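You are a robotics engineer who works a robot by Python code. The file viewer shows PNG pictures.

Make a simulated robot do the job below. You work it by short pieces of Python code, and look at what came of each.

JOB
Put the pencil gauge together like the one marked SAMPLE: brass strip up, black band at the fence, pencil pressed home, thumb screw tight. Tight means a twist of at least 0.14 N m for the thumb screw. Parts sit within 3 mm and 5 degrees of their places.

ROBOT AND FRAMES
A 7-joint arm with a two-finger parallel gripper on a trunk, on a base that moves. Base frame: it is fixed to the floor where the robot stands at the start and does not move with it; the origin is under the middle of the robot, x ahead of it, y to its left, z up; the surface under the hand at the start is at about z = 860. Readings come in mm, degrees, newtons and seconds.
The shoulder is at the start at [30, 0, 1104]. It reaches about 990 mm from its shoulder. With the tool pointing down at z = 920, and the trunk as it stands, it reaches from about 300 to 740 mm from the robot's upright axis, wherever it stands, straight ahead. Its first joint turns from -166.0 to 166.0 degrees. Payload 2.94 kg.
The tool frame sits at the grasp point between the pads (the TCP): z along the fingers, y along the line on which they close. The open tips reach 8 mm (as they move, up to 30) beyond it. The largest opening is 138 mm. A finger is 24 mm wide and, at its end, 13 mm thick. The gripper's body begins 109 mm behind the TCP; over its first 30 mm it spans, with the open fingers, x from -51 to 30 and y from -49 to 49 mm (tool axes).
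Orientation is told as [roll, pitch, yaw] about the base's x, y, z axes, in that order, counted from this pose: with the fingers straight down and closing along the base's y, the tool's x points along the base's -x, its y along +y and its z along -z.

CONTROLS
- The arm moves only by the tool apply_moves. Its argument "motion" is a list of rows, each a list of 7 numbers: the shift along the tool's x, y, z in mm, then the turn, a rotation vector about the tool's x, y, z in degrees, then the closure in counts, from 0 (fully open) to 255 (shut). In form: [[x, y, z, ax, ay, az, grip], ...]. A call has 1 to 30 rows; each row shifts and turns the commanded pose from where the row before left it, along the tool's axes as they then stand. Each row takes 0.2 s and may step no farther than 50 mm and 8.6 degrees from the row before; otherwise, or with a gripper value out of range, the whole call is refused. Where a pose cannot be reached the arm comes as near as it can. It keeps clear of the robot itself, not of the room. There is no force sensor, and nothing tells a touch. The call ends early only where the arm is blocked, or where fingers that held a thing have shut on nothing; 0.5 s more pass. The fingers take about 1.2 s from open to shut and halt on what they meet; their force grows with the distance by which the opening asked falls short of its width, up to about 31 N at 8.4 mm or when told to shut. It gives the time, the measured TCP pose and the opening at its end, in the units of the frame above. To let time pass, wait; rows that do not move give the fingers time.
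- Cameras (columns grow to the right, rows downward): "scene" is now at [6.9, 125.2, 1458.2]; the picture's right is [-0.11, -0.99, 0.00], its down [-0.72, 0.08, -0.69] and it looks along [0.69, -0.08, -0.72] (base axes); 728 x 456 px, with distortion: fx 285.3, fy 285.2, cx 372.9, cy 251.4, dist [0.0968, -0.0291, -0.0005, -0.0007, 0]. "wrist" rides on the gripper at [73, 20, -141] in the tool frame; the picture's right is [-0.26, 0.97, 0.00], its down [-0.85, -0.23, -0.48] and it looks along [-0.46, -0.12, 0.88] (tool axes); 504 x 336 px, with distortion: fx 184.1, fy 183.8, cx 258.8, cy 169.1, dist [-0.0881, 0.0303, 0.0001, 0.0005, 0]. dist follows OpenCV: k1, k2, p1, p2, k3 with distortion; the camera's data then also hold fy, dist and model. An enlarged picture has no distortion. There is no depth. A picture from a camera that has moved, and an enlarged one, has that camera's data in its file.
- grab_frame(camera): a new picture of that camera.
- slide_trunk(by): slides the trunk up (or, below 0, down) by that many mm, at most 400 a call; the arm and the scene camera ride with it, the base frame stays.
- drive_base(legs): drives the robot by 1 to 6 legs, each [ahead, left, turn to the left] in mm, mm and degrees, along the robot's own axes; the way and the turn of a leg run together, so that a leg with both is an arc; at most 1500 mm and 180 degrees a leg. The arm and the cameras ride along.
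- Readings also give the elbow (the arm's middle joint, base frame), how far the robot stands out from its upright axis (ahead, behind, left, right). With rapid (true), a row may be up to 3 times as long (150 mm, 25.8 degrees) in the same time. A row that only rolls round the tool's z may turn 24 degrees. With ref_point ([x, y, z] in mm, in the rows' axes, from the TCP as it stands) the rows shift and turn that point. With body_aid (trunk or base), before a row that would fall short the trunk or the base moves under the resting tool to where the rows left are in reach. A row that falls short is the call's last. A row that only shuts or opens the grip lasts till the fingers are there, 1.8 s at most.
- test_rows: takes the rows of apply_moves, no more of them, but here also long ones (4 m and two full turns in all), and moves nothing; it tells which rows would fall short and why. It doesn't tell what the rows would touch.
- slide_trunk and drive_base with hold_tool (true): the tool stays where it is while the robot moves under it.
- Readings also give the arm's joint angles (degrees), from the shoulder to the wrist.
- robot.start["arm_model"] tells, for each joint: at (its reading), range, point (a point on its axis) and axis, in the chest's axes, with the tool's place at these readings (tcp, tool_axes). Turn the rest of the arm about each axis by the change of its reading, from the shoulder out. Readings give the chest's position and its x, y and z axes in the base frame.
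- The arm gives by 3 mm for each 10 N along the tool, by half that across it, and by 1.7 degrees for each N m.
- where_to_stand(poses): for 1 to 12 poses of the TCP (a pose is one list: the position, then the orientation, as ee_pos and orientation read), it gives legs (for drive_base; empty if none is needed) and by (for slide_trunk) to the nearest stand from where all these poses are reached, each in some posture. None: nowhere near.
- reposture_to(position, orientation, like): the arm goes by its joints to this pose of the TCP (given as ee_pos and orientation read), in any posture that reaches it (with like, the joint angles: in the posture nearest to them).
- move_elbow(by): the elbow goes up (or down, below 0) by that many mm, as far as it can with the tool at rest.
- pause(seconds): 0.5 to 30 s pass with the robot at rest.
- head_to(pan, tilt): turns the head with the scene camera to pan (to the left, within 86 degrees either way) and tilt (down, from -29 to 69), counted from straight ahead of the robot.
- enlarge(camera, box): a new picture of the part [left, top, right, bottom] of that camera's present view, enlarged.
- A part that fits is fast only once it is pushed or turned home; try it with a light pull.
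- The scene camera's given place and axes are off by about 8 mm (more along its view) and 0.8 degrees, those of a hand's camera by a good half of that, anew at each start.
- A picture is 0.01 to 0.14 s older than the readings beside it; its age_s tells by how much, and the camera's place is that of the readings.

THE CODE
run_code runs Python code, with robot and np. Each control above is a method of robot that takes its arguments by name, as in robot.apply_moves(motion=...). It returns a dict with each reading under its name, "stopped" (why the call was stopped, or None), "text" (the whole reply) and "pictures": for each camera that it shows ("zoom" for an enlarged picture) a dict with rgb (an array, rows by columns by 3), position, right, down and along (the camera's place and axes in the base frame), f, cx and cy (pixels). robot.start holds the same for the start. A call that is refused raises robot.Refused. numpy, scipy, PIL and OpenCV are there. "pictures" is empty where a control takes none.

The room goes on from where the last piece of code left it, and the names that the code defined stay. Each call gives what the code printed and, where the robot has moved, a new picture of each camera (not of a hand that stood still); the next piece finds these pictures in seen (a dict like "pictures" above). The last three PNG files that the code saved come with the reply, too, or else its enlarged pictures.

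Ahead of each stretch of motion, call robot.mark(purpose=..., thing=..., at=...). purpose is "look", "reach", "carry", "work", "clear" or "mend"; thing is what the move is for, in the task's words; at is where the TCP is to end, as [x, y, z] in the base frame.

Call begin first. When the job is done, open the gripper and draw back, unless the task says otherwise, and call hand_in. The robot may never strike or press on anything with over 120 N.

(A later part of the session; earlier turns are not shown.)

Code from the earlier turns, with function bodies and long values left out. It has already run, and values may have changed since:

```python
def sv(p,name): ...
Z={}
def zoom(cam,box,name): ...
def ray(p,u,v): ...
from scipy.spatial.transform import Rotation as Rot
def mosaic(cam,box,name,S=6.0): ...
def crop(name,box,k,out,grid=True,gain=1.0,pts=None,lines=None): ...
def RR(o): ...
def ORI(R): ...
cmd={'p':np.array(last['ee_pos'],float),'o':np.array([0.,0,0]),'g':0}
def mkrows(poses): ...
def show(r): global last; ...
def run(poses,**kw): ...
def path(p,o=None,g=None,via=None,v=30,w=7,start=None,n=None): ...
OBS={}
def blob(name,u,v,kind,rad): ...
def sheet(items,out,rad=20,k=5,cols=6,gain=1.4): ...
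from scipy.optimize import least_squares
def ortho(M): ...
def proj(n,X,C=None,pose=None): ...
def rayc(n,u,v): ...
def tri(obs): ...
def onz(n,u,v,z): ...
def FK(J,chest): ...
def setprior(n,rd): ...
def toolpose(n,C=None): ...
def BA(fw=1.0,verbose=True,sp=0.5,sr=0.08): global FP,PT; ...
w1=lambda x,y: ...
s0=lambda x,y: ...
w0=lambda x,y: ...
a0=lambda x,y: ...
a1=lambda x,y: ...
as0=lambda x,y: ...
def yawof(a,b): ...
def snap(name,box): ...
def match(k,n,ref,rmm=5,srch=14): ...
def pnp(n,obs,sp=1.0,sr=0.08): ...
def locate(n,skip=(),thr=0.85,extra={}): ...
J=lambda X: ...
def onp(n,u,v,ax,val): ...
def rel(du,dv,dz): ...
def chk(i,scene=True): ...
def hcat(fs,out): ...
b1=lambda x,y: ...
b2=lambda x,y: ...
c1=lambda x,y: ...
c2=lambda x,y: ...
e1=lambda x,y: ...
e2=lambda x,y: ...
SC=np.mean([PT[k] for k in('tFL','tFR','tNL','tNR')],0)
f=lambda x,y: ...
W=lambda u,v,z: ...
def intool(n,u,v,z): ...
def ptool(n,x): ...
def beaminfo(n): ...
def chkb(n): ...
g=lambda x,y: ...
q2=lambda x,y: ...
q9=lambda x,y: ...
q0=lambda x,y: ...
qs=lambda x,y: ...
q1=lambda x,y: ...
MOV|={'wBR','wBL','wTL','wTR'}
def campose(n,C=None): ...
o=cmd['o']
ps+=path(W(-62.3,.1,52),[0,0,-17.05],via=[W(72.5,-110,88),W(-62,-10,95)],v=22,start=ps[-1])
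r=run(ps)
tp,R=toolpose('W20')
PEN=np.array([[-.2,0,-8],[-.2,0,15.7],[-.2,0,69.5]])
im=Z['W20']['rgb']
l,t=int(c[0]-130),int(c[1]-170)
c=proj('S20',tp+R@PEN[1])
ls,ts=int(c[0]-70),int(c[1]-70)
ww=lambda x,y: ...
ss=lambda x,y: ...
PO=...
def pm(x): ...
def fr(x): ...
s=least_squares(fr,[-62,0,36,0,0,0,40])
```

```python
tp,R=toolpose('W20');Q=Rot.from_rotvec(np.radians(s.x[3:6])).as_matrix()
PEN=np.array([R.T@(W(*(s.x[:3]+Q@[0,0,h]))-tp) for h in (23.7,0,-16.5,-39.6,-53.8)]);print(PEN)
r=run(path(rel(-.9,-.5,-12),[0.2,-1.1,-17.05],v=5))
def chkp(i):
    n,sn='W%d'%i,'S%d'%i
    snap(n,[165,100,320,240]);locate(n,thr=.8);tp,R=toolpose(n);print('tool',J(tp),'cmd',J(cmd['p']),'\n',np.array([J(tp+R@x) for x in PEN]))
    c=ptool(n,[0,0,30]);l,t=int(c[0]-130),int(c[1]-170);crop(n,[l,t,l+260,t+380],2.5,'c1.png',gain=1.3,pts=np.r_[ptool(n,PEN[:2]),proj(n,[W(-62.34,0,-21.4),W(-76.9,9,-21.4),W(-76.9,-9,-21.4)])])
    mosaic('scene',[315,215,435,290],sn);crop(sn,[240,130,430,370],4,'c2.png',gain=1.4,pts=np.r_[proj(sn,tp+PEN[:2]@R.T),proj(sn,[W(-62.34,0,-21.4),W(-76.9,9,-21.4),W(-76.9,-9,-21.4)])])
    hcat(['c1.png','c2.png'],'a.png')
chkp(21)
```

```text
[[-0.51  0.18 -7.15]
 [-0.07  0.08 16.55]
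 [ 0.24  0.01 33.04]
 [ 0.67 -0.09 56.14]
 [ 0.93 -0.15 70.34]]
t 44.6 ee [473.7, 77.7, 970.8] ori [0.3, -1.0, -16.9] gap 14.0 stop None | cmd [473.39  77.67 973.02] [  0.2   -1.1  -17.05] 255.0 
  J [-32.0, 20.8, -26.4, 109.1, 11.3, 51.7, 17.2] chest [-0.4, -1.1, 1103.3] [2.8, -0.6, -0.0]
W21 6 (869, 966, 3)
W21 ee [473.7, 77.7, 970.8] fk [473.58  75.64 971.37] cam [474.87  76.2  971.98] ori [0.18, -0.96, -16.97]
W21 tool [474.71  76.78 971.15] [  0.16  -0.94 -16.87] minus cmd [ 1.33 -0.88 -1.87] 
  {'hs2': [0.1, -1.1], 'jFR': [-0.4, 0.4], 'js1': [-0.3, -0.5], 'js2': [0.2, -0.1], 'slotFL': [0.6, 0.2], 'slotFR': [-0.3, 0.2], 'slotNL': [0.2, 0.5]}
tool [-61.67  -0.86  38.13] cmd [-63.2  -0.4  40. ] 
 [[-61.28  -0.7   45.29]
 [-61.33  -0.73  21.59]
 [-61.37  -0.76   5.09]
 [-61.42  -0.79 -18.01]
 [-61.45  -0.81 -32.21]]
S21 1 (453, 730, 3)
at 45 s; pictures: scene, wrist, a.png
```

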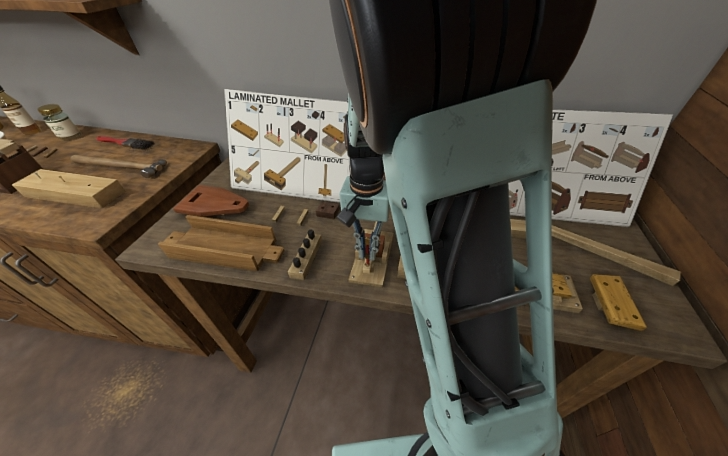

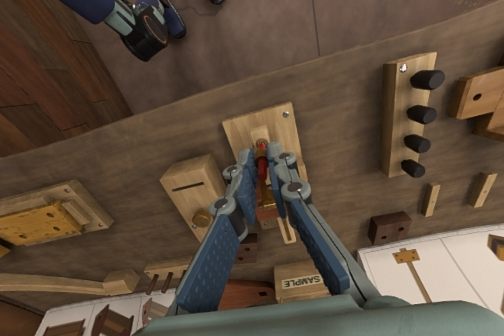

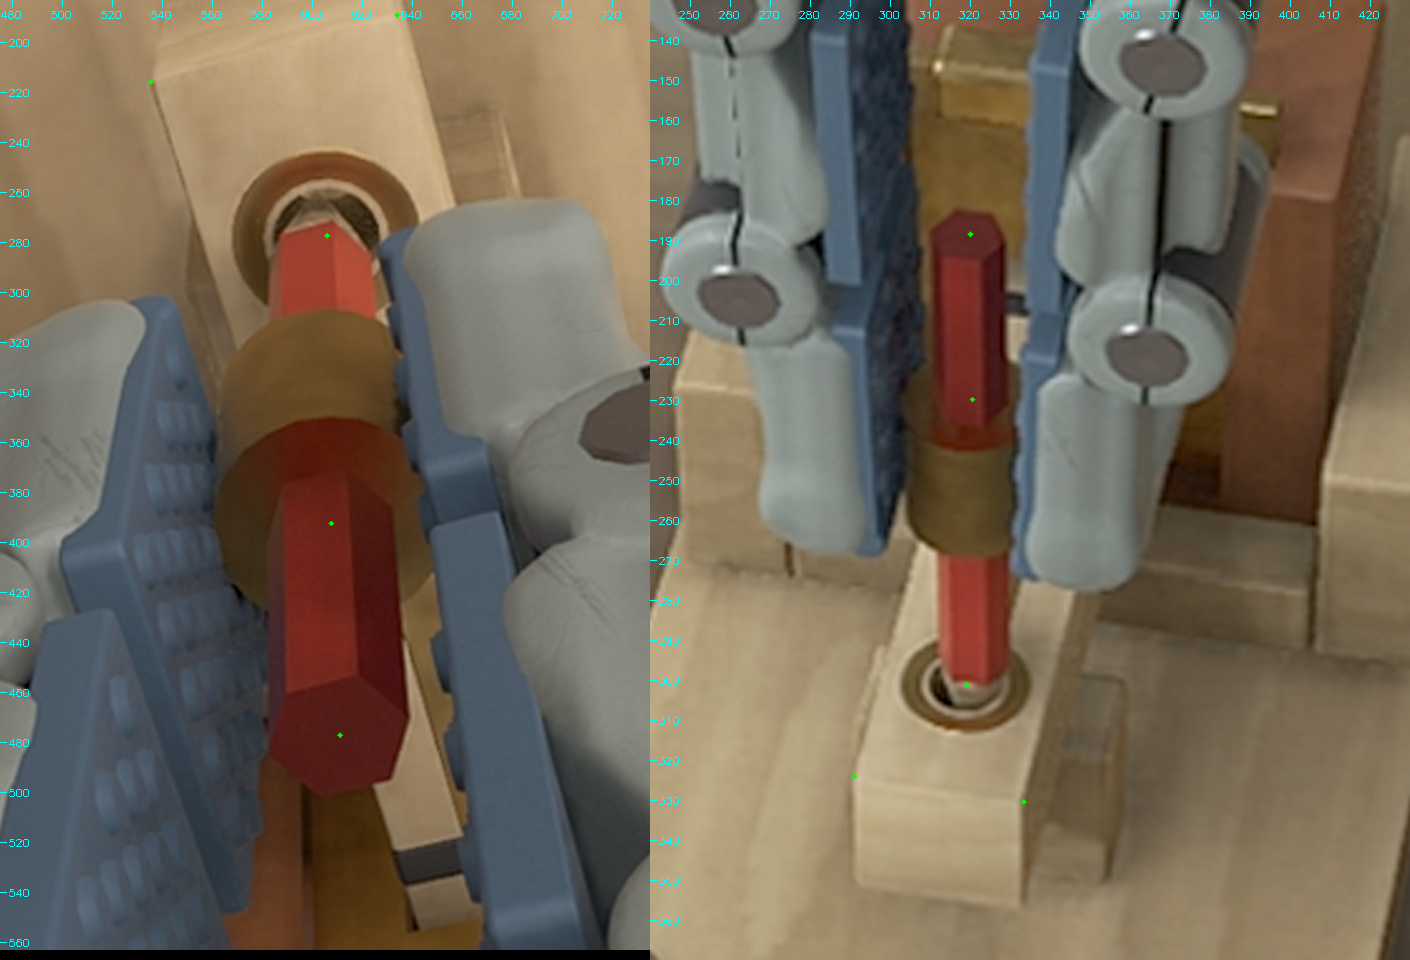

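```python
robot.mark(purpose='work',thing='pencil',at=W(-62.6,0,11.6).tolist())
o=cmd['o']
r=run([(rel(-.7,.6,-d),o,255) for d in (1,3,6,10,14,17)]);chkp(22)
```

```text
t 46.1 ee [473.8, 76.6, 956.7] ori [0.3, -1.0, -16.9] gap 14.0 stop None | cmd [472.89  78.45 956.02] [  0.2   -1.1  -17.05] 255 
  J [-31.5, 22.2, -25.7, 110.1, 12.2, 49.4, 16.5] chest [-0.4, -1.1, 1103.3] [2.8, -0.6, -0.0]
W22 6 (869, 966, 3)
W22 ee [473.8, 76.6, 956.7] fk [473.16  76.97 955.45] cam [473.88  75.99 955.48] ori [0.23, -0.98, -16.91]
W22 tool [474.15  76.58 955.36] [  0.17  -0.9  -16.82] minus cmd [ 1.26 -1.87 -0.66] 
  {'js1': [-0.2, -0.4], 'js2': [-0.3, -0.3], 'slotFL': [0.9, 0.1], 'slotFR': [-0.2, -0.0], 'slotNL': [0.2, 0.5]}
tool [-62.15  -1.22  22.34] cmd [-63.9   0.2  23. ] 
 [[-61.75  -1.06  29.5 ]
 [-61.82  -1.09   5.8 ]
 [-61.86  -1.11 -10.7 ]
 [-61.93  -1.14 -33.8 ]
 [-61.97  -1.15 -48.  ]]
S22 1 (453, 730, 3)
at 46 s; pictures: scene, wrist, a.png
```

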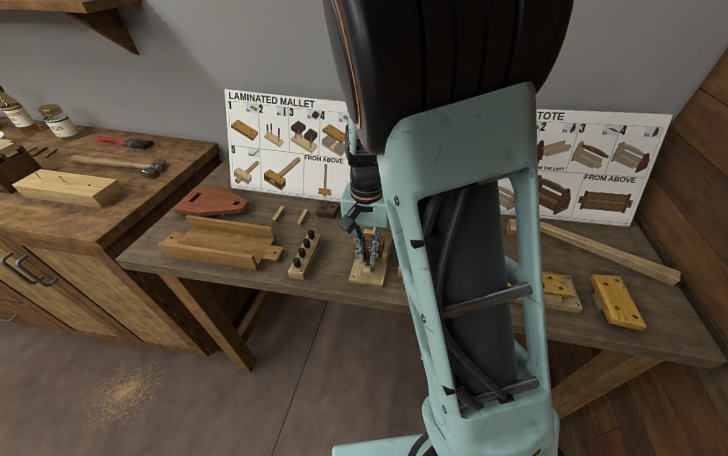

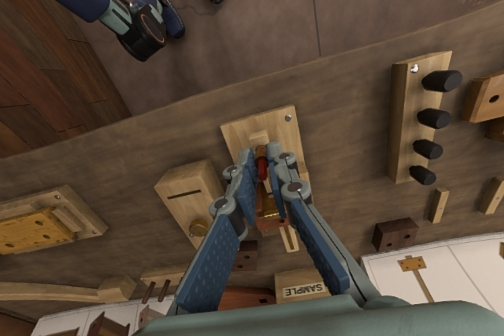

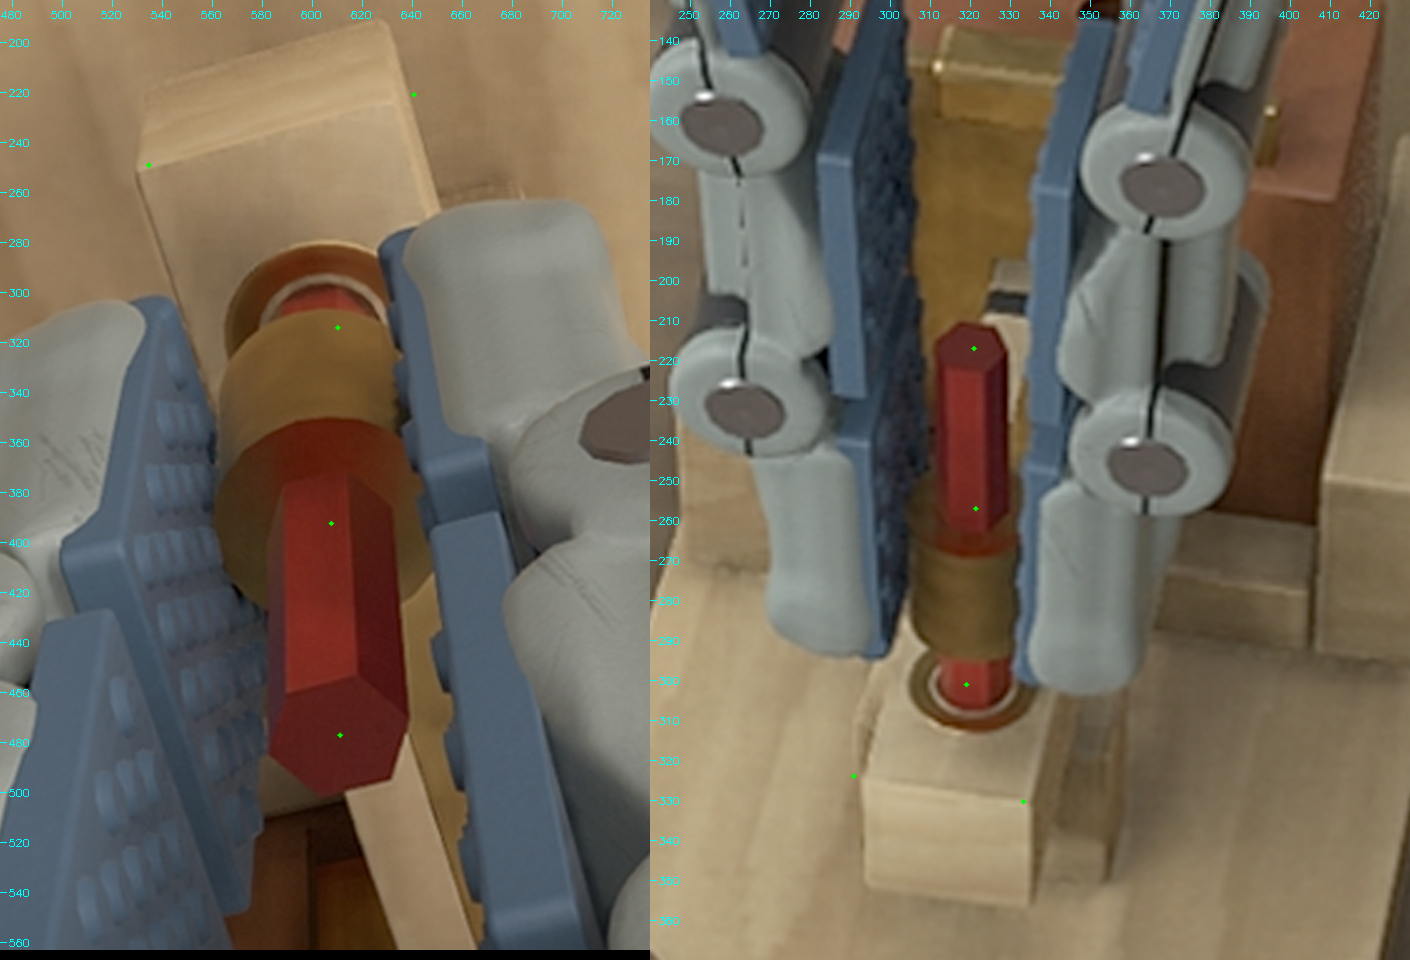

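```python
r=run([(rel(-.3,.9,-d),o,255) for d in (2,5,8,11,13.5,15.5,17,17)]);chkp(23)
```

```text
t 47.8 ee [473.5, 79.7, 943.9] ori [0.3, -1.2, -16.9] gap 14.0 stop None | cmd [472.87  79.4  939.02] [  0.2   -1.1  -17.05] 255 
  J [-32.7, 23.5, -27.1, 110.8, 13.9, 47.7, 15.3] chest [-2.4, -1.2, 1102.8] [2.8, -0.6, -0.0]
W23 6 (869, 966, 3)
W23 ee [473.5, 79.7, 943.9] fk [471.64  77.63 943.72] cam [472.79  77.79 945.15] ori [0.28, -1.19, -16.94]
W23 tool [473.22  78.31 943.81] [  0.25  -1.18 -16.82] minus cmd [ 0.35 -1.09  4.79] 
  {'js1': [-0.2, -0.2], 'slotFL': [0.4, -0.1], 'slotNL': [-0.1, 0.4]}
tool [-63.55   0.16  10.79] cmd [-64.2   1.1   6. ] 
 [[-63.19   0.31  17.95]
 [-63.14   0.31  -5.75]
 [-63.1    0.31 -22.25]
 [-63.05   0.32 -45.35]
 [-63.02   0.32 -59.55]]
S23 1 (453, 730, 3)
at 48 s; pictures: scene, wrist, a.png
```

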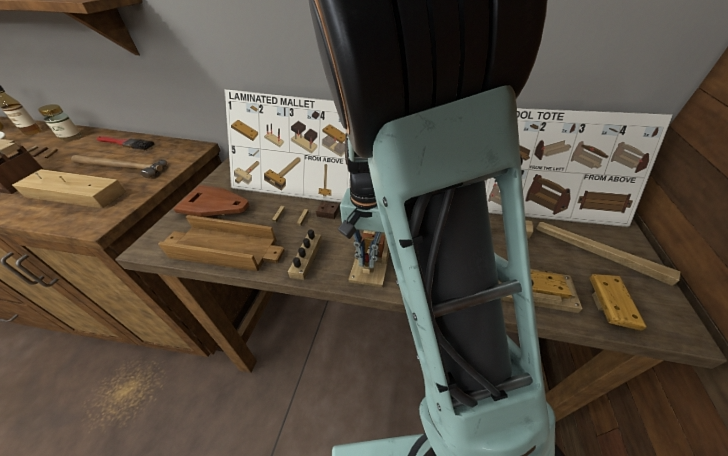

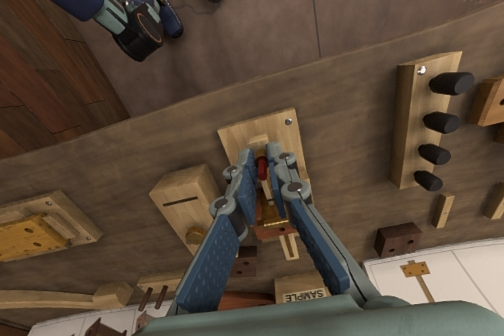

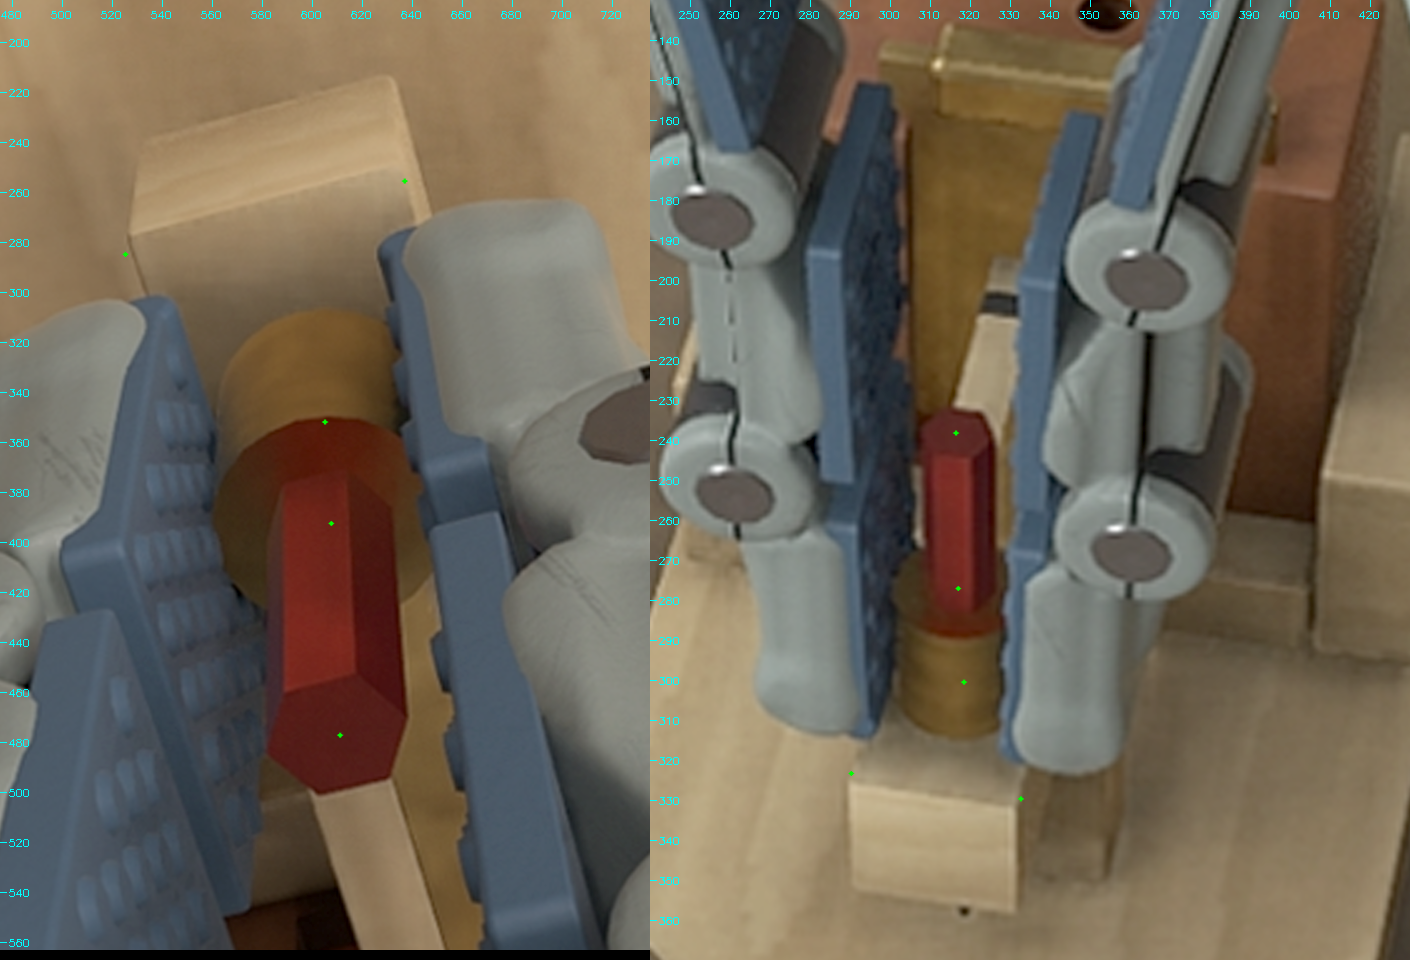

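```python
robot.mark(purpose='work',thing='pencil',at=W(-62.8,0,14.2).tolist())
r=run([(rel(.5,-.3,d),o,255) for d in (3,6,7.5,8.7)]);chkp(24)
```

```text
t 48.9 ee [472.7, 77.7, 947.9] ori [0.2, -0.8, -16.9] gap 14.0 stop None | cmd [473.26  78.96 947.72] [  0.2   -1.1  -17.05] 255 
  J [-32.6, 23.3, -27.1, 110.5, 13.7, 48.5, 15.2] chest [-0.5, 0.3, 1103.0] [2.8, -0.6, -0.0]
W24 6 (869, 966, 3)
W24 ee [472.7, 77.7, 947.9] fk [472.75  78.65 946.8 ] cam [473.68  76.68 947.8 ] ori [0.19, -0.82, -16.92]
W24 tool [473.42  77.75 946.03] [  0.17  -0.81 -16.78] minus cmd [ 0.16 -1.21 -1.69] 
  {'js1': [-0.3, -0.2], 'slotFL': [0.3, -0.3], 'slotNL': [0.0, 0.8]}
tool [-63.19  -0.31  13.01] cmd [-63.7   0.8  14.7] 
 [[-62.79  -0.15  20.17]
 [-62.89  -0.18  -3.53]
 [-62.96  -0.21 -20.03]
 [-63.06  -0.24 -43.13]
 [-63.12  -0.26 -57.33]]
S24 1 (453, 730, 3)
at 49 s; pictures: scene, wrist, a.png
```

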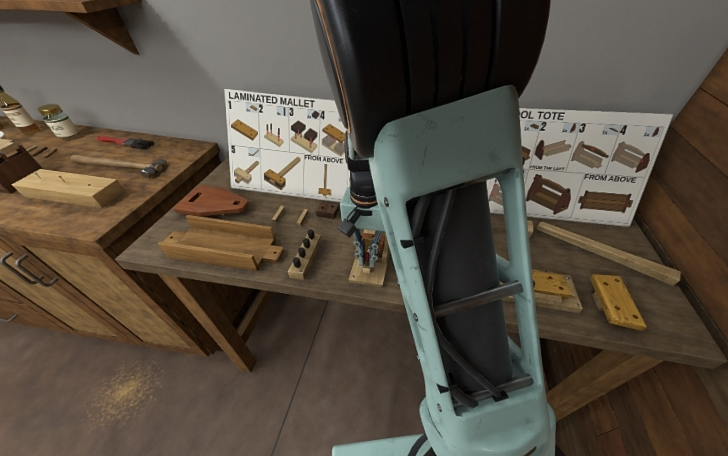

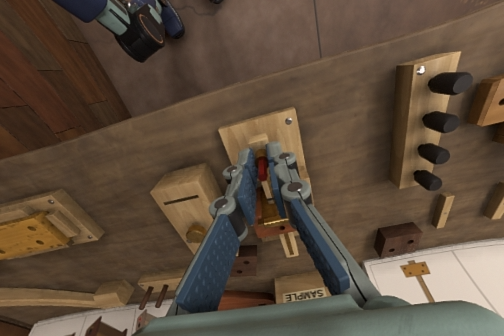

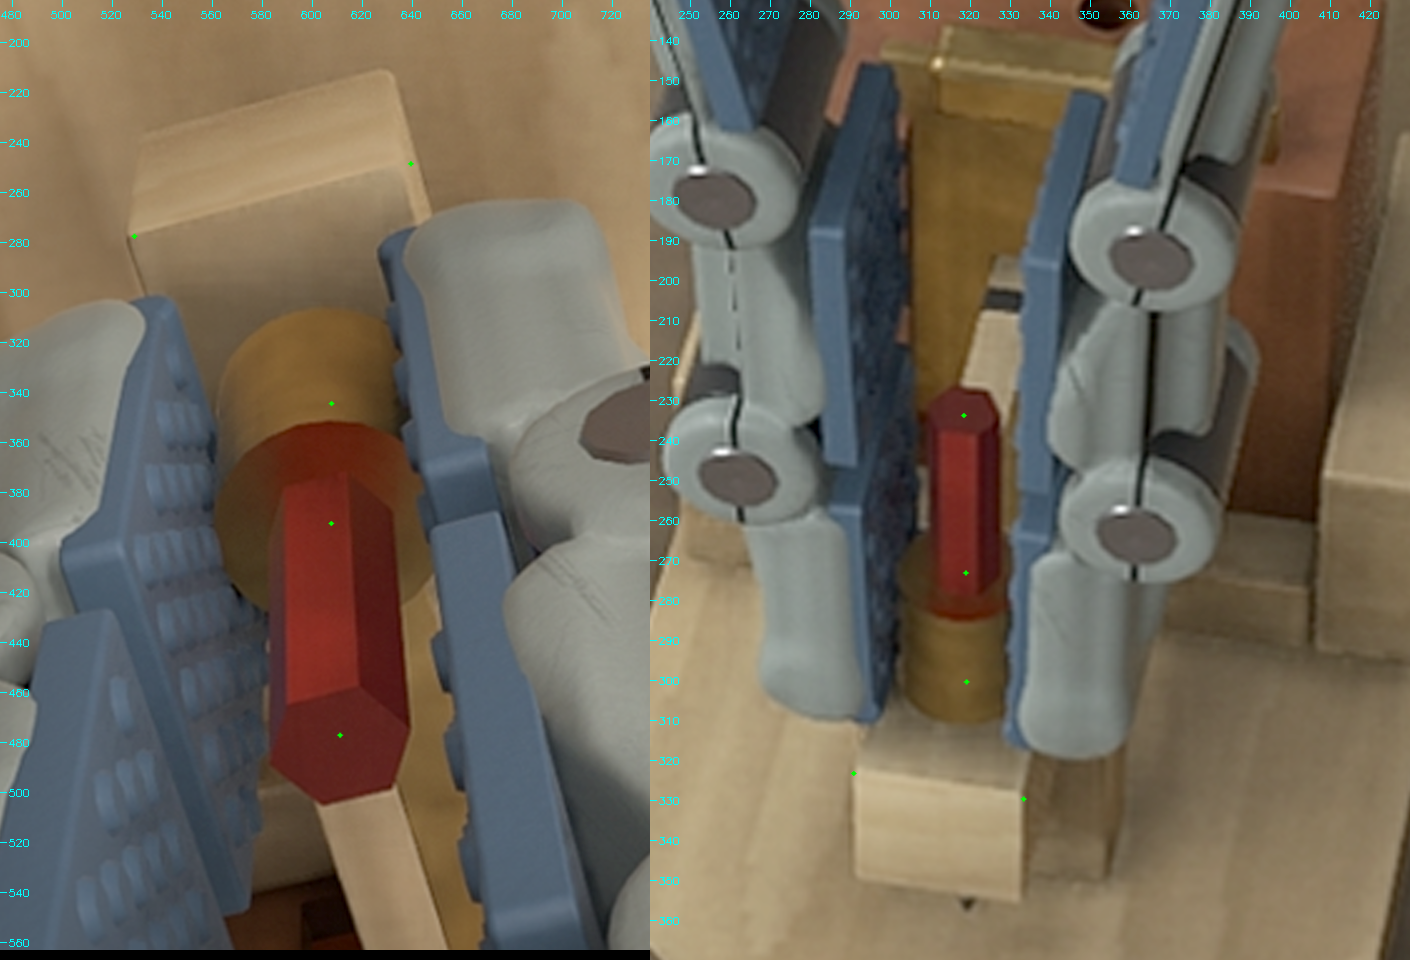

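```python
X,e=tri([('W19',512,641),('W18',348,590),('W9',847,222),('W2',705,463),('S0',774,591)]);print(X,J(X),e);STOP=X
BX={}
for i,(n,rad,k) in enumerate([('W19',125,2.4),('W9',150,2),('W2',100,3),('W17',100,3),('W1',75,4),('W10',150,2)]):
    c=proj(n,X-[0,0,4]);BX[n]=(int(c[0]-rad),int(c[1]-rad),k);crop(n,[BX[n][0],BX[n][1],BX[n][0]+2*rad,BX[n][1]+2*rad],k,f'c{i}.png',gain=1.3,pts=[proj(n,X)])
n='S0';rad=50;k=6;c=proj(n,X-[0,0,4]);BX[n]=(int(c[0]-rad),int(c[1]-rad),k);crop(n,[BX[n][0],BX[n][1],BX[n][0]+2*rad,BX[n][1]+2*rad],k,'c5.png',gain=1.3,pts=[proj(n,X)])
hcat(['c0.png','c1.png','c2.png'],'a.png');hcat(['c3.png','c4.png','c5.png'],'b.png')
```

```text
[521.86 -51.64 920.48] [  21.   -109.85  -12.53] [0.19 0.05 0.33 0.26 0.12]
at 49 s; pictures: a.png, b.png
```

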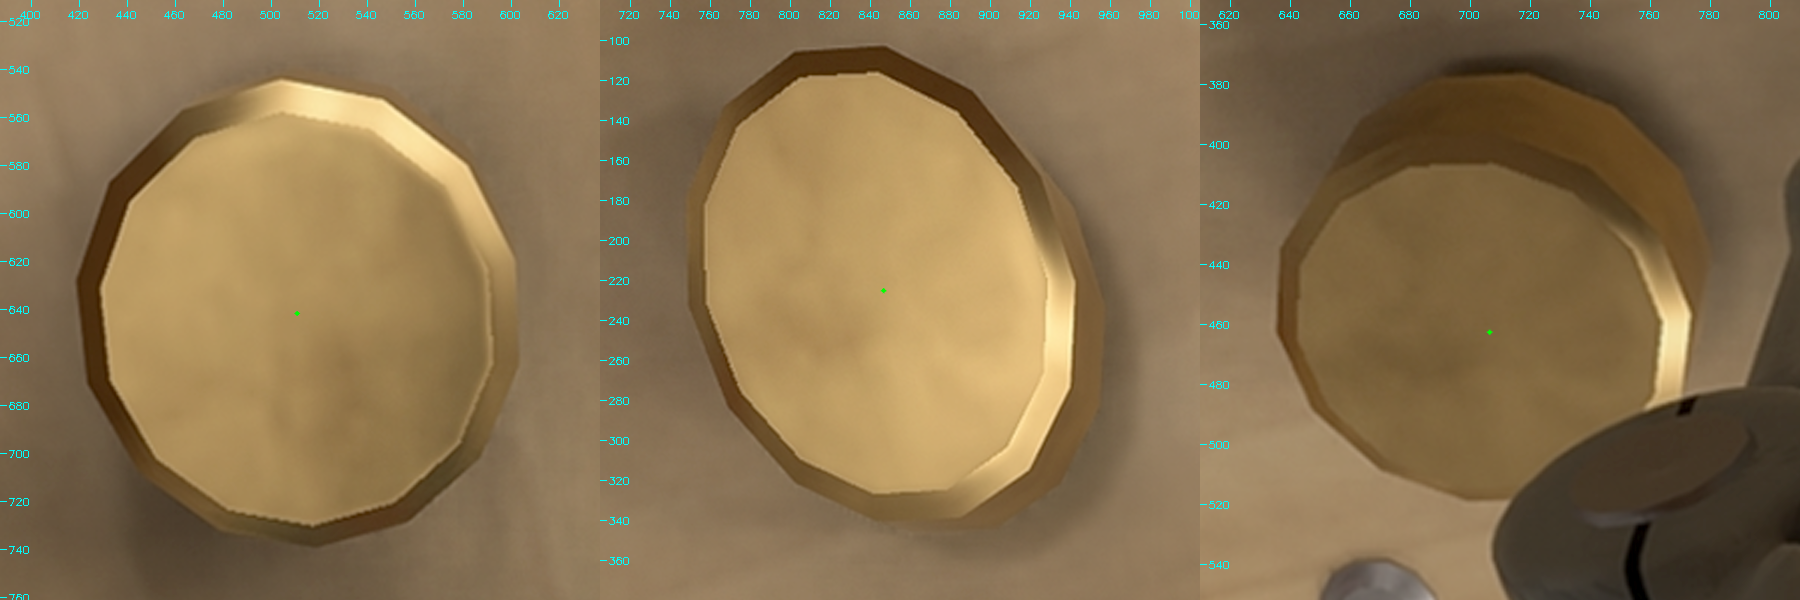

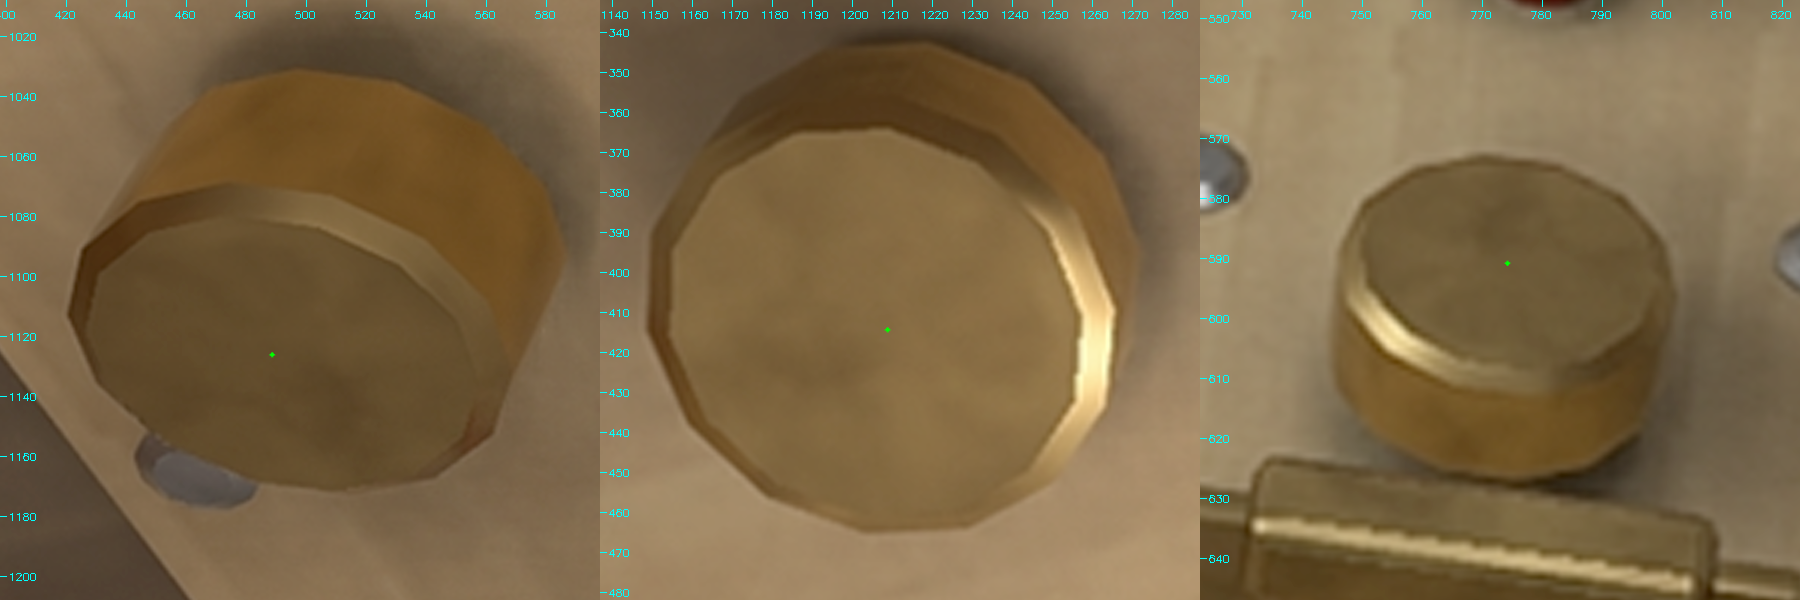

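```python
def cv_(n,ox,L): return np.array([(BX[n][0]+(x-ox)/BX[n][2],BX[n][1]+y/BX[n][2]) for x,y in L])
SO=[('W19',0,cv_('W19',0,[(283,112),(371,129),(446,185),(489,268),(493,361),(459,444),(394,502),(312,526),(228,509),(154,458),(109,379),(101,289),(129,203),(195,137)])),
('W19',1,cv_('W19',0,[(282,79),(384,99),(468,163),(516,259),(408,522),(316,548),(86,384),(77,281),(110,183)])),
('W9',0,cv_('W9',600,[(877,72),(959,112),(1019,188),(1046,281),(1043,373),(1008,448),(946,490),(873,493),(798,457),(741,389),(707,301),(704,206),(737,126),(802,77)])),
('W17',0,cv_('W17',0,[(94,273),(84,330),(147,232),(232,217),(322,227),(404,268),(462,325)])),('W17',2,cv_('W17',0,[(298,69),(396,82),(485,123),(546,185),(568,253),(210,88)])),
('W2',0,cv_('W2',1200,[(1489,163),(1572,193),(1633,249),(1662,319),(1404,164),(1337,203),(1298,262),(1296,334)])),('W2',2,cv_('W2',1200,[(1530,73),(1617,107),(1680,168),(1443,77)]))]
def ring(x,lev,dim):
    Q=Rot.from_rotvec(np.radians([x[3],x[4],0])).as_matrix();a=np.radians(x[5]+np.arange(14)*360/14);rr=dim[0] if lev==0 else dim[1];d=[0,dim[2],dim[3]][lev]
    return np.array([W(*(x[:3]+Q@[rr*np.cos(b),rr*np.sin(b),-d])) for b in a])
def sr_(x):
    out=[]
    for n,lev,uv in SO:
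        d=proj(n,ring(x,lev,x[6:]))[None]-uv[:,None];i=np.linalg.norm(d,axis=2).argmin(1);out.append(d[np.arange(len(uv)),i].ravel())
    return np.concatenate(out)
s=min((least_squares(sr_,[21,-109.85,-12.5,0,0,a,10.5,12,1.5,12]) for a in(0,8,16)),key=lambda s:s.cost);print(s.x,np.sqrt((s.fun**2).mean()));SCR=s.x.copy()
print([l for l in r['text'].split('\n') if 'allow' in l])
```

```text
[  21.69 -110.04  -13.09    0.09   -0.04   12.67   11.02   12.5     0.8    10.2 ] 0.8607402624769732
["joints allow a turn about the tool's z of: [200.0, -250.0]"]
at 49 s; pictures: none, as the robot has not moved
```

```python
for k in [k for k in OBS if k[1] in('W13','W14','W15','W16','W21','W22','W23','W24')]: OBS.pop(k)
BA(verbose=False,sp=0.6,sr=0.1)
SC0=SC.copy();SC=np.mean([PT[k] for k in('tFL','tFR','tNL','tNR')],0);print(SC0,SC)
ss_=[least_squares(sr_,[21,-109.85,z0,0,0,a,10.5,12,1.5,h]) for a in(0,8,16) for z0 in(-12,-13) for h in (11,13)]
s=min(ss_,key=lambda s:s.cost);print(s.x,np.sqrt((s.fun**2).mean()));SCR=s.x.copy();i=0
for n,lev,uv in SO: print(n,lev,s.fun[i:i+uv.size].reshape(-1,2).mean(0));i+=uv.size
print('holder top',J(PT['slotFL']))
for i,n in enumerate(['W17','W1','S0']):
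    l,t,k=BX[n];crop(n,[l,t,l+600/k,t+600/k],k,f'c{i}.png',gain=1.3,pts=proj(n,np.r_[ring(SCR,0,SCR[6:]),ring(SCR,2,SCR[6:])]))
hcat(['c0.png','c1.png','c2.png'],'a.png')
```

```text
w [-1.57 -3.48 10.16 -0.22 -0.59  0.3 ] +- [0.17 0.3  0.67 0.05 0.05 0.04] 
s [ 6.51  1.51 -1.61 -0.27  0.18 -0.35] +- [0.9  0.86 1.25 0.06 0.07 0.05] 
fp [12.03  0.51 13.64 14.16 36.66 13.7  15.13 76.87  7.93 29.33] cost 83.616890792915
S0 rms 0.25  []
W0 rms 0.25 [ 0.14 -0.01 -0.08  0.04 -0.09  0.01] []
W1 rms 0.24 [-0.7   0.41  0.65  0.02 -0.   -0.35] []
W10 rms 0.24 [ 0.38  0.09  0.24 -0.01 -0.07  0.1 ] []
W11 rms 0.40 [ 0.04  0.07  0.12 -0.03 -0.   -0.02] []
W17 rms 0.38 [-0.17 -0.34  0.08 -0.04 -0.01  0.1 ] []
W18 rms 0.25 [-0.24  0.59  0.15  0.01  0.    0.05] []
W19 rms 0.22 [ 0.87  0.3  -0.81  0.02 -0.02  0.03] []
W2 rms 0.27 [-0.32 -0.85 -0.46 -0.04 -0.05 -0.02] []
W20 rms 0.47 [ 0.23 -0.08 -0.18  0.08  0.2   0.02] [('slotNR', [-1.5, 0.1])]
W4 rms 0.30 [ 0.19 -0.   -0.2  -0.    0.01 -0.04] []
W9 rms 0.37 [-0.33 -0.2   0.43  0.01 -0.01 -0.04] []
finger res [ 0.04  2.74  0.68 -1.66 -0.12  0.23  0.56  1.06  0.69 -1.93  1.09 -2.49] 
disc res [ 0.35  0.56 -0.53 -0.42  0.35 -0.41 -0.35  0.47 -0.42  0.05  0.15  0.4  -0.69 -0.27 -0.24 -0.03]
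[533.93  59.55 933.02] [533.87  59.45 933.1 ]
[  21.61 -110.12  -13.07    0.08    0.06   12.61   11.03   12.51    0.67   10.21] 0.8077638881113057
W19 0 [ 0.5  -0.19]
W19 1 [0.1 0.1]
W9 0 [-0.62  0.45]
W17 0 [-1.53 -0.64]
W17 2 [-0.75 -0.42]
W2 0 [ 0.54 -0.31]
W2 2 [-0.82 -0.42]
holder top [-26.24 -86.69 -28.39]
at 49 s; pictures: a.png
```

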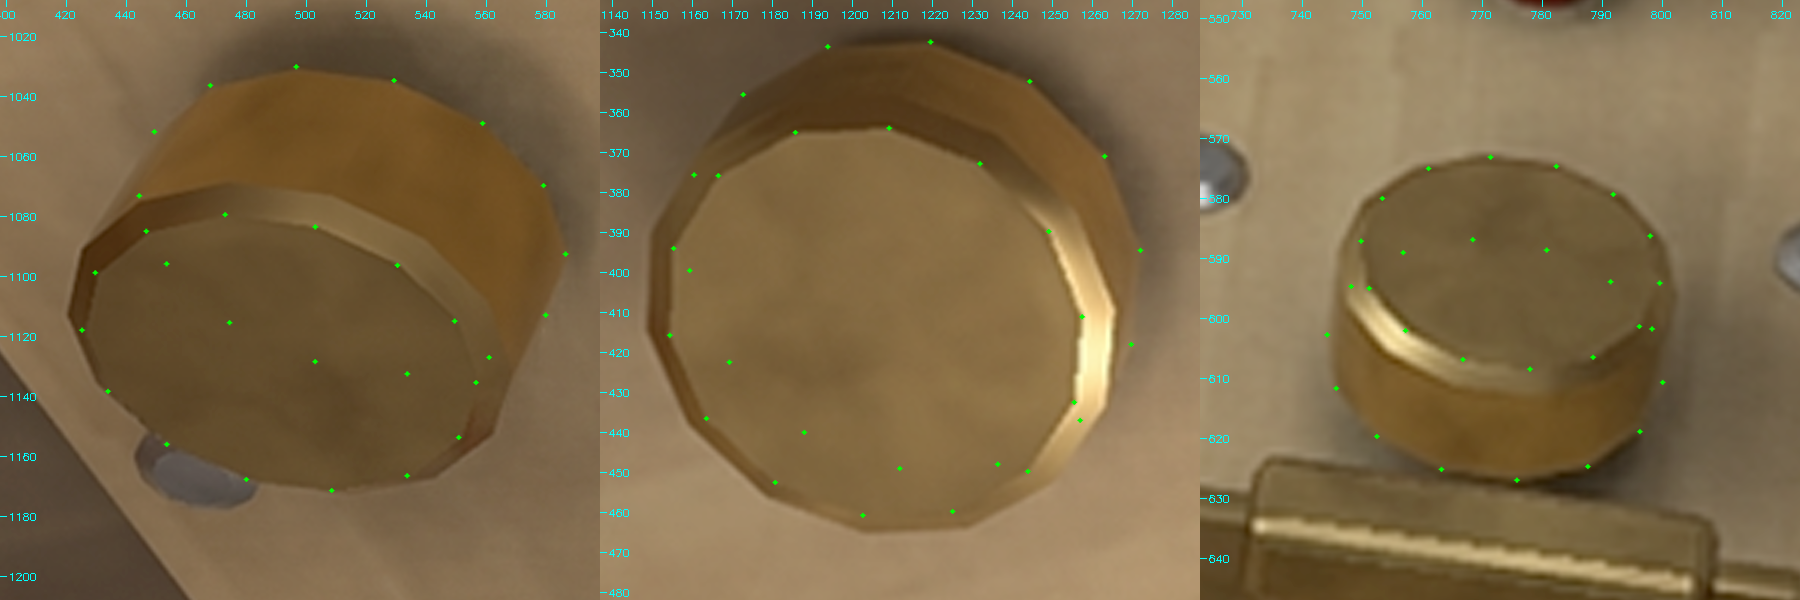

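```python
robot.mark(purpose='clear',thing='pencil',at=W(-63,0,56).tolist())
o=cmd['o']
r=run([(rel(0,0,-2.3),o,255),(rel(0,0,-2.3),o,205),(rel(0,0,3),o,200),(rel(0,0,14),o,195),(rel(0,0,28),o,190),(rel(0,0,42),o,185)])
robot.mark(purpose='reach',thing='thumb screw',at=W(21.6,-110.1,9.3).tolist())
ps=path(W(21.6,-109.5,34),[0,0,72.8],176,via=[W(-60,-4,80),W(21.6,-109.5,85)],v=22,w=7.8)
r=run(ps)
snap('W25',[110,70,350,260]);locate('W25',thr=.8);print(J(toolpose('W25')[0]))
im=Z['W25']['rgb'];crop('W25',[0,0,im.shape[1],im.shape[0]],0.75,'a.png',gain=1.3,pts=proj('W25',[X for k,X in PT.items() if k not in MOV]+list(ring(SCR,0,SCR[6:]))))
mosaic('scene',[315,215,435,290],'S25')
crop('S25',[180,20,520,440],2.5,'b.png',gain=1.3,pts=proj('S25',[PT['js1'],PT['js2'],W(19.06,.58,0)]))
```

```text
t 50.8 ee [472.3, 78.2, 990.1] ori [0.2, -1.4, -16.9] gap 37.5 stop None | cmd [473.26  78.96 989.72] [  0.2   -1.1  -17.05] 185 
  J [-34.1, 19.0, -28.3, 108.3, 10.6, 53.9, 18.0] chest [-0.6, 0.4, 1103.0] [2.8, -0.6, -0.0]
t 54.3 ee [523.0, -52.4, 966.5] ori [0.1, -0.1, 72.9] gap 40.6 stop None | cmd [522.48 -51.58 967.1 ] [ 0.   0.  72.8] 176.0 
  J [-5.1, 26.9, -14.3, 98.9, 7.9, 55.3, -85.2] chest [0.0, 0.7, 1104.0] [2.8, -0.6, -0.0]
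W25 16 (1213, 1534, 3)
W25 ee [523.0, -52.4, 966.5] fk [522.6  -50.41 965.94] cam [523.68 -52.28 966.29] ori [0.09, -0.1, 72.95]
W25 tool [522.58 -51.95 965.67] [ 0.16 -0.06 72.97] minus cmd [ 0.1  -0.37 -1.43] 
  {'d1': [0.3, -0.2], 'd2': [0.1, -0.1], 'hFR': [-0.8, 0.0], 'hs1': [0.5, -0.2], 'hs2': [-0.3, 0.2], 'slotNR': [0.1, 0.1]}
[  21.8  -109.83   32.57]
S25 1 (453, 730, 3)
at 54 s; pictures: scene, wrist, a.png, b.png
```

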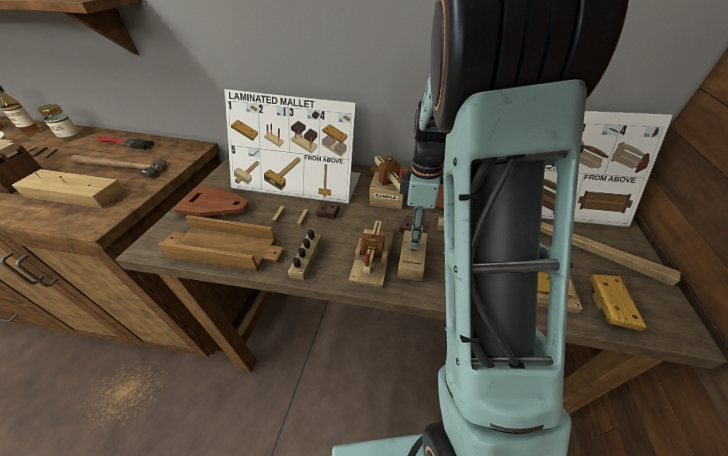

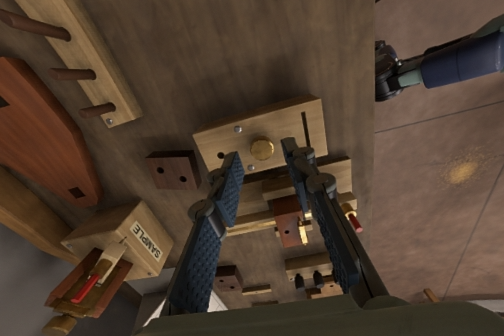

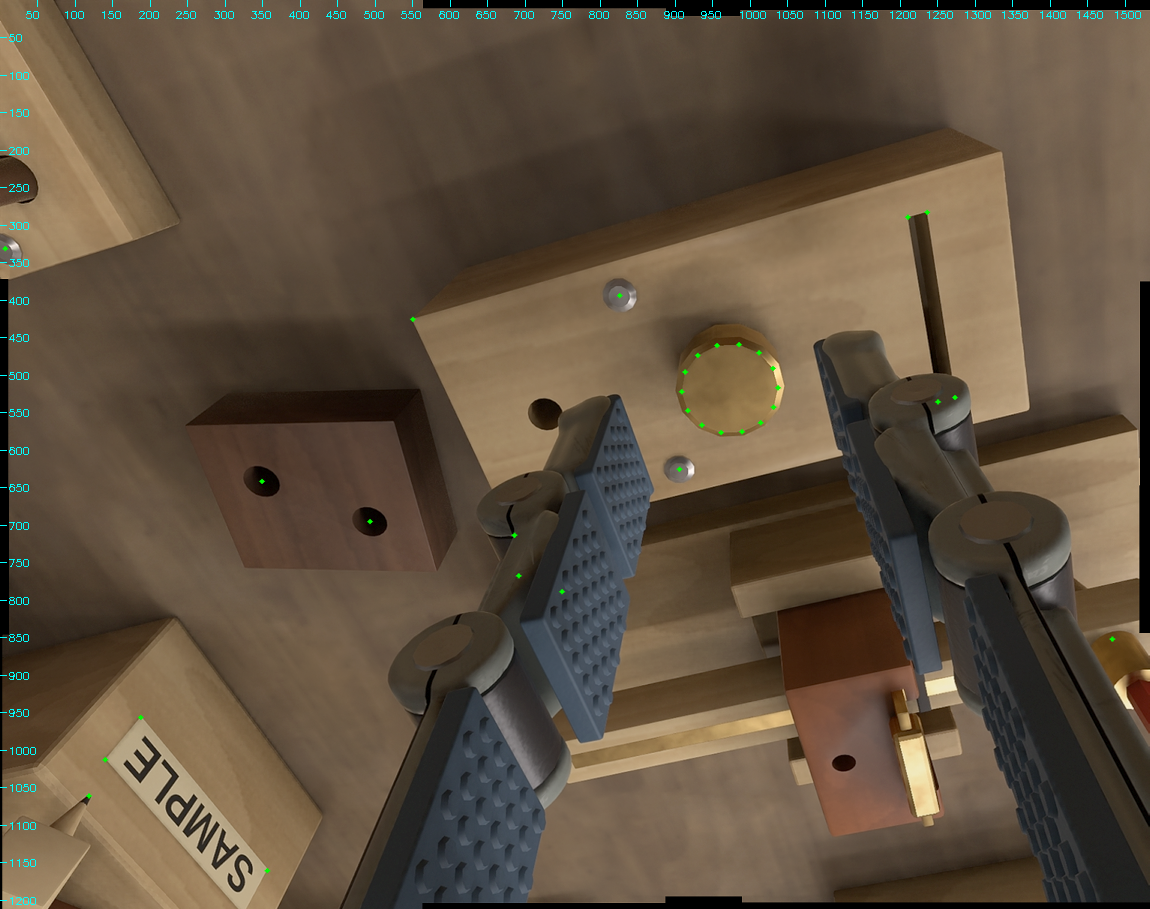

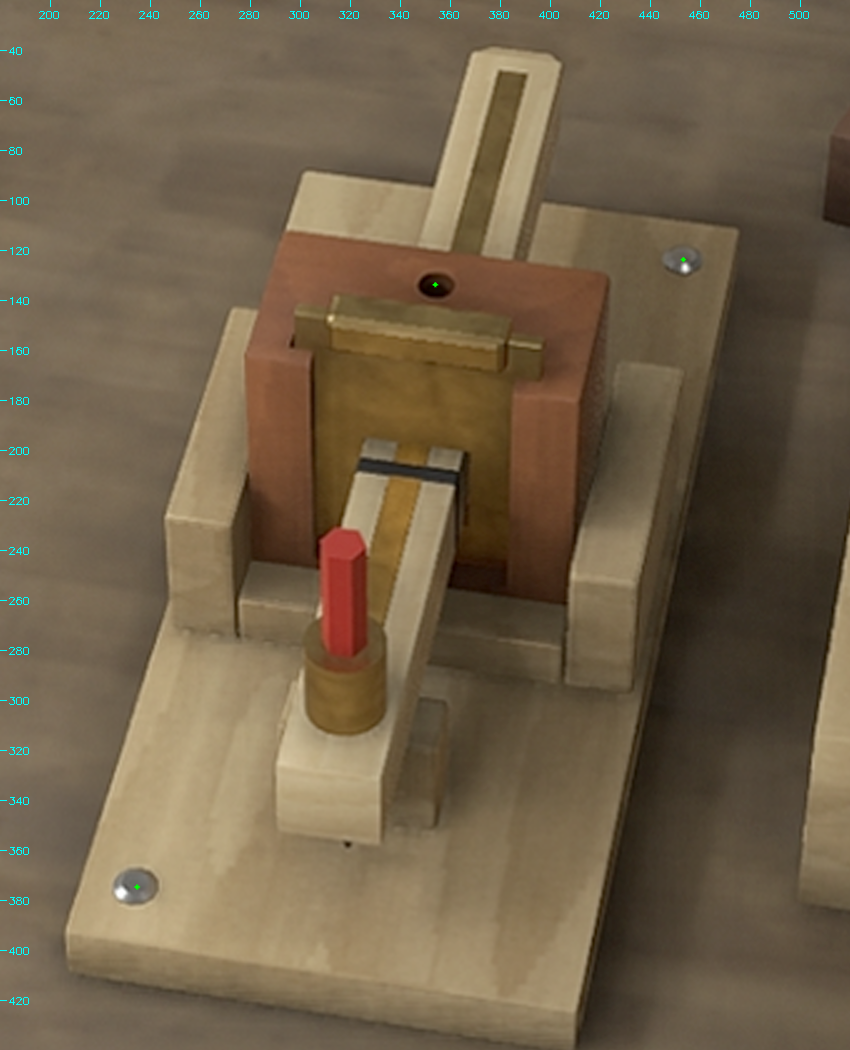

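```python
FH,e=tri([('W25',*blob('W25',1125,1017,'d',26)),('S25',*blob('S25',354.5,134,'d',14))]);print('fence hole',J(FH),e)
X,e=tri([('W25',1222,1035),('S25',347.5,147)]);print('bar top',J(X),e)
r=run(path(rel(-.2,-.3,-23.5),v=9))
snap('W26',[130,80,335,190]);locate('W26',thr=.8);tp,R=toolpose('W26');print(J(tp),'head top in tool',R.T@(W(*SCR[:3])-tp))
```

```text
fence hole [19.18  0.53 -0.38] [0.15 0.15]
bar top [0.86 0.08 9.21] [0.05 0.05]
t 55.5 ee [524.2, -52.3, 941.8] ori [0.1, 0.0, 72.8] gap 40.6 stop None | cmd [522.2  -51.81 943.6 ] [ 0.   0.  72.8] 176.0 
  J [-4.5, 28.9, -13.7, 100.0, 8.4, 52.2, -85.6] chest [0.0, 0.7, 1104.0] [2.8, -0.6, -0.0]
W26 9 (695, 1299, 3)
W26 ee [524.2, -52.3, 941.8] fk [523.37 -51.52 942.72] cam [524.12 -53.13 942.36] ori [0.13, -0.0, 72.86]
W26 tool [523.22 -52.84 942.46] [ 0.11  0.03 72.85] minus cmd [ 1.02 -1.03 -1.14] 
  {'d2': [0.1, 0.1], 'hFR': [-0.9, -0.2], 'hs1': [0.5, 0.0], 'hs2': [0.1, 0.2], 'slotNL': [-1.4, -0.5], 'slotNR': [0.7, 0.2]}
[  22.68 -110.49    9.36] head top in tool [-0.38  1.02 22.44]
at 56 s; pictures: scene, wrist, 531_zoom.png, 532_zoom.png, 533_zoom.png
```

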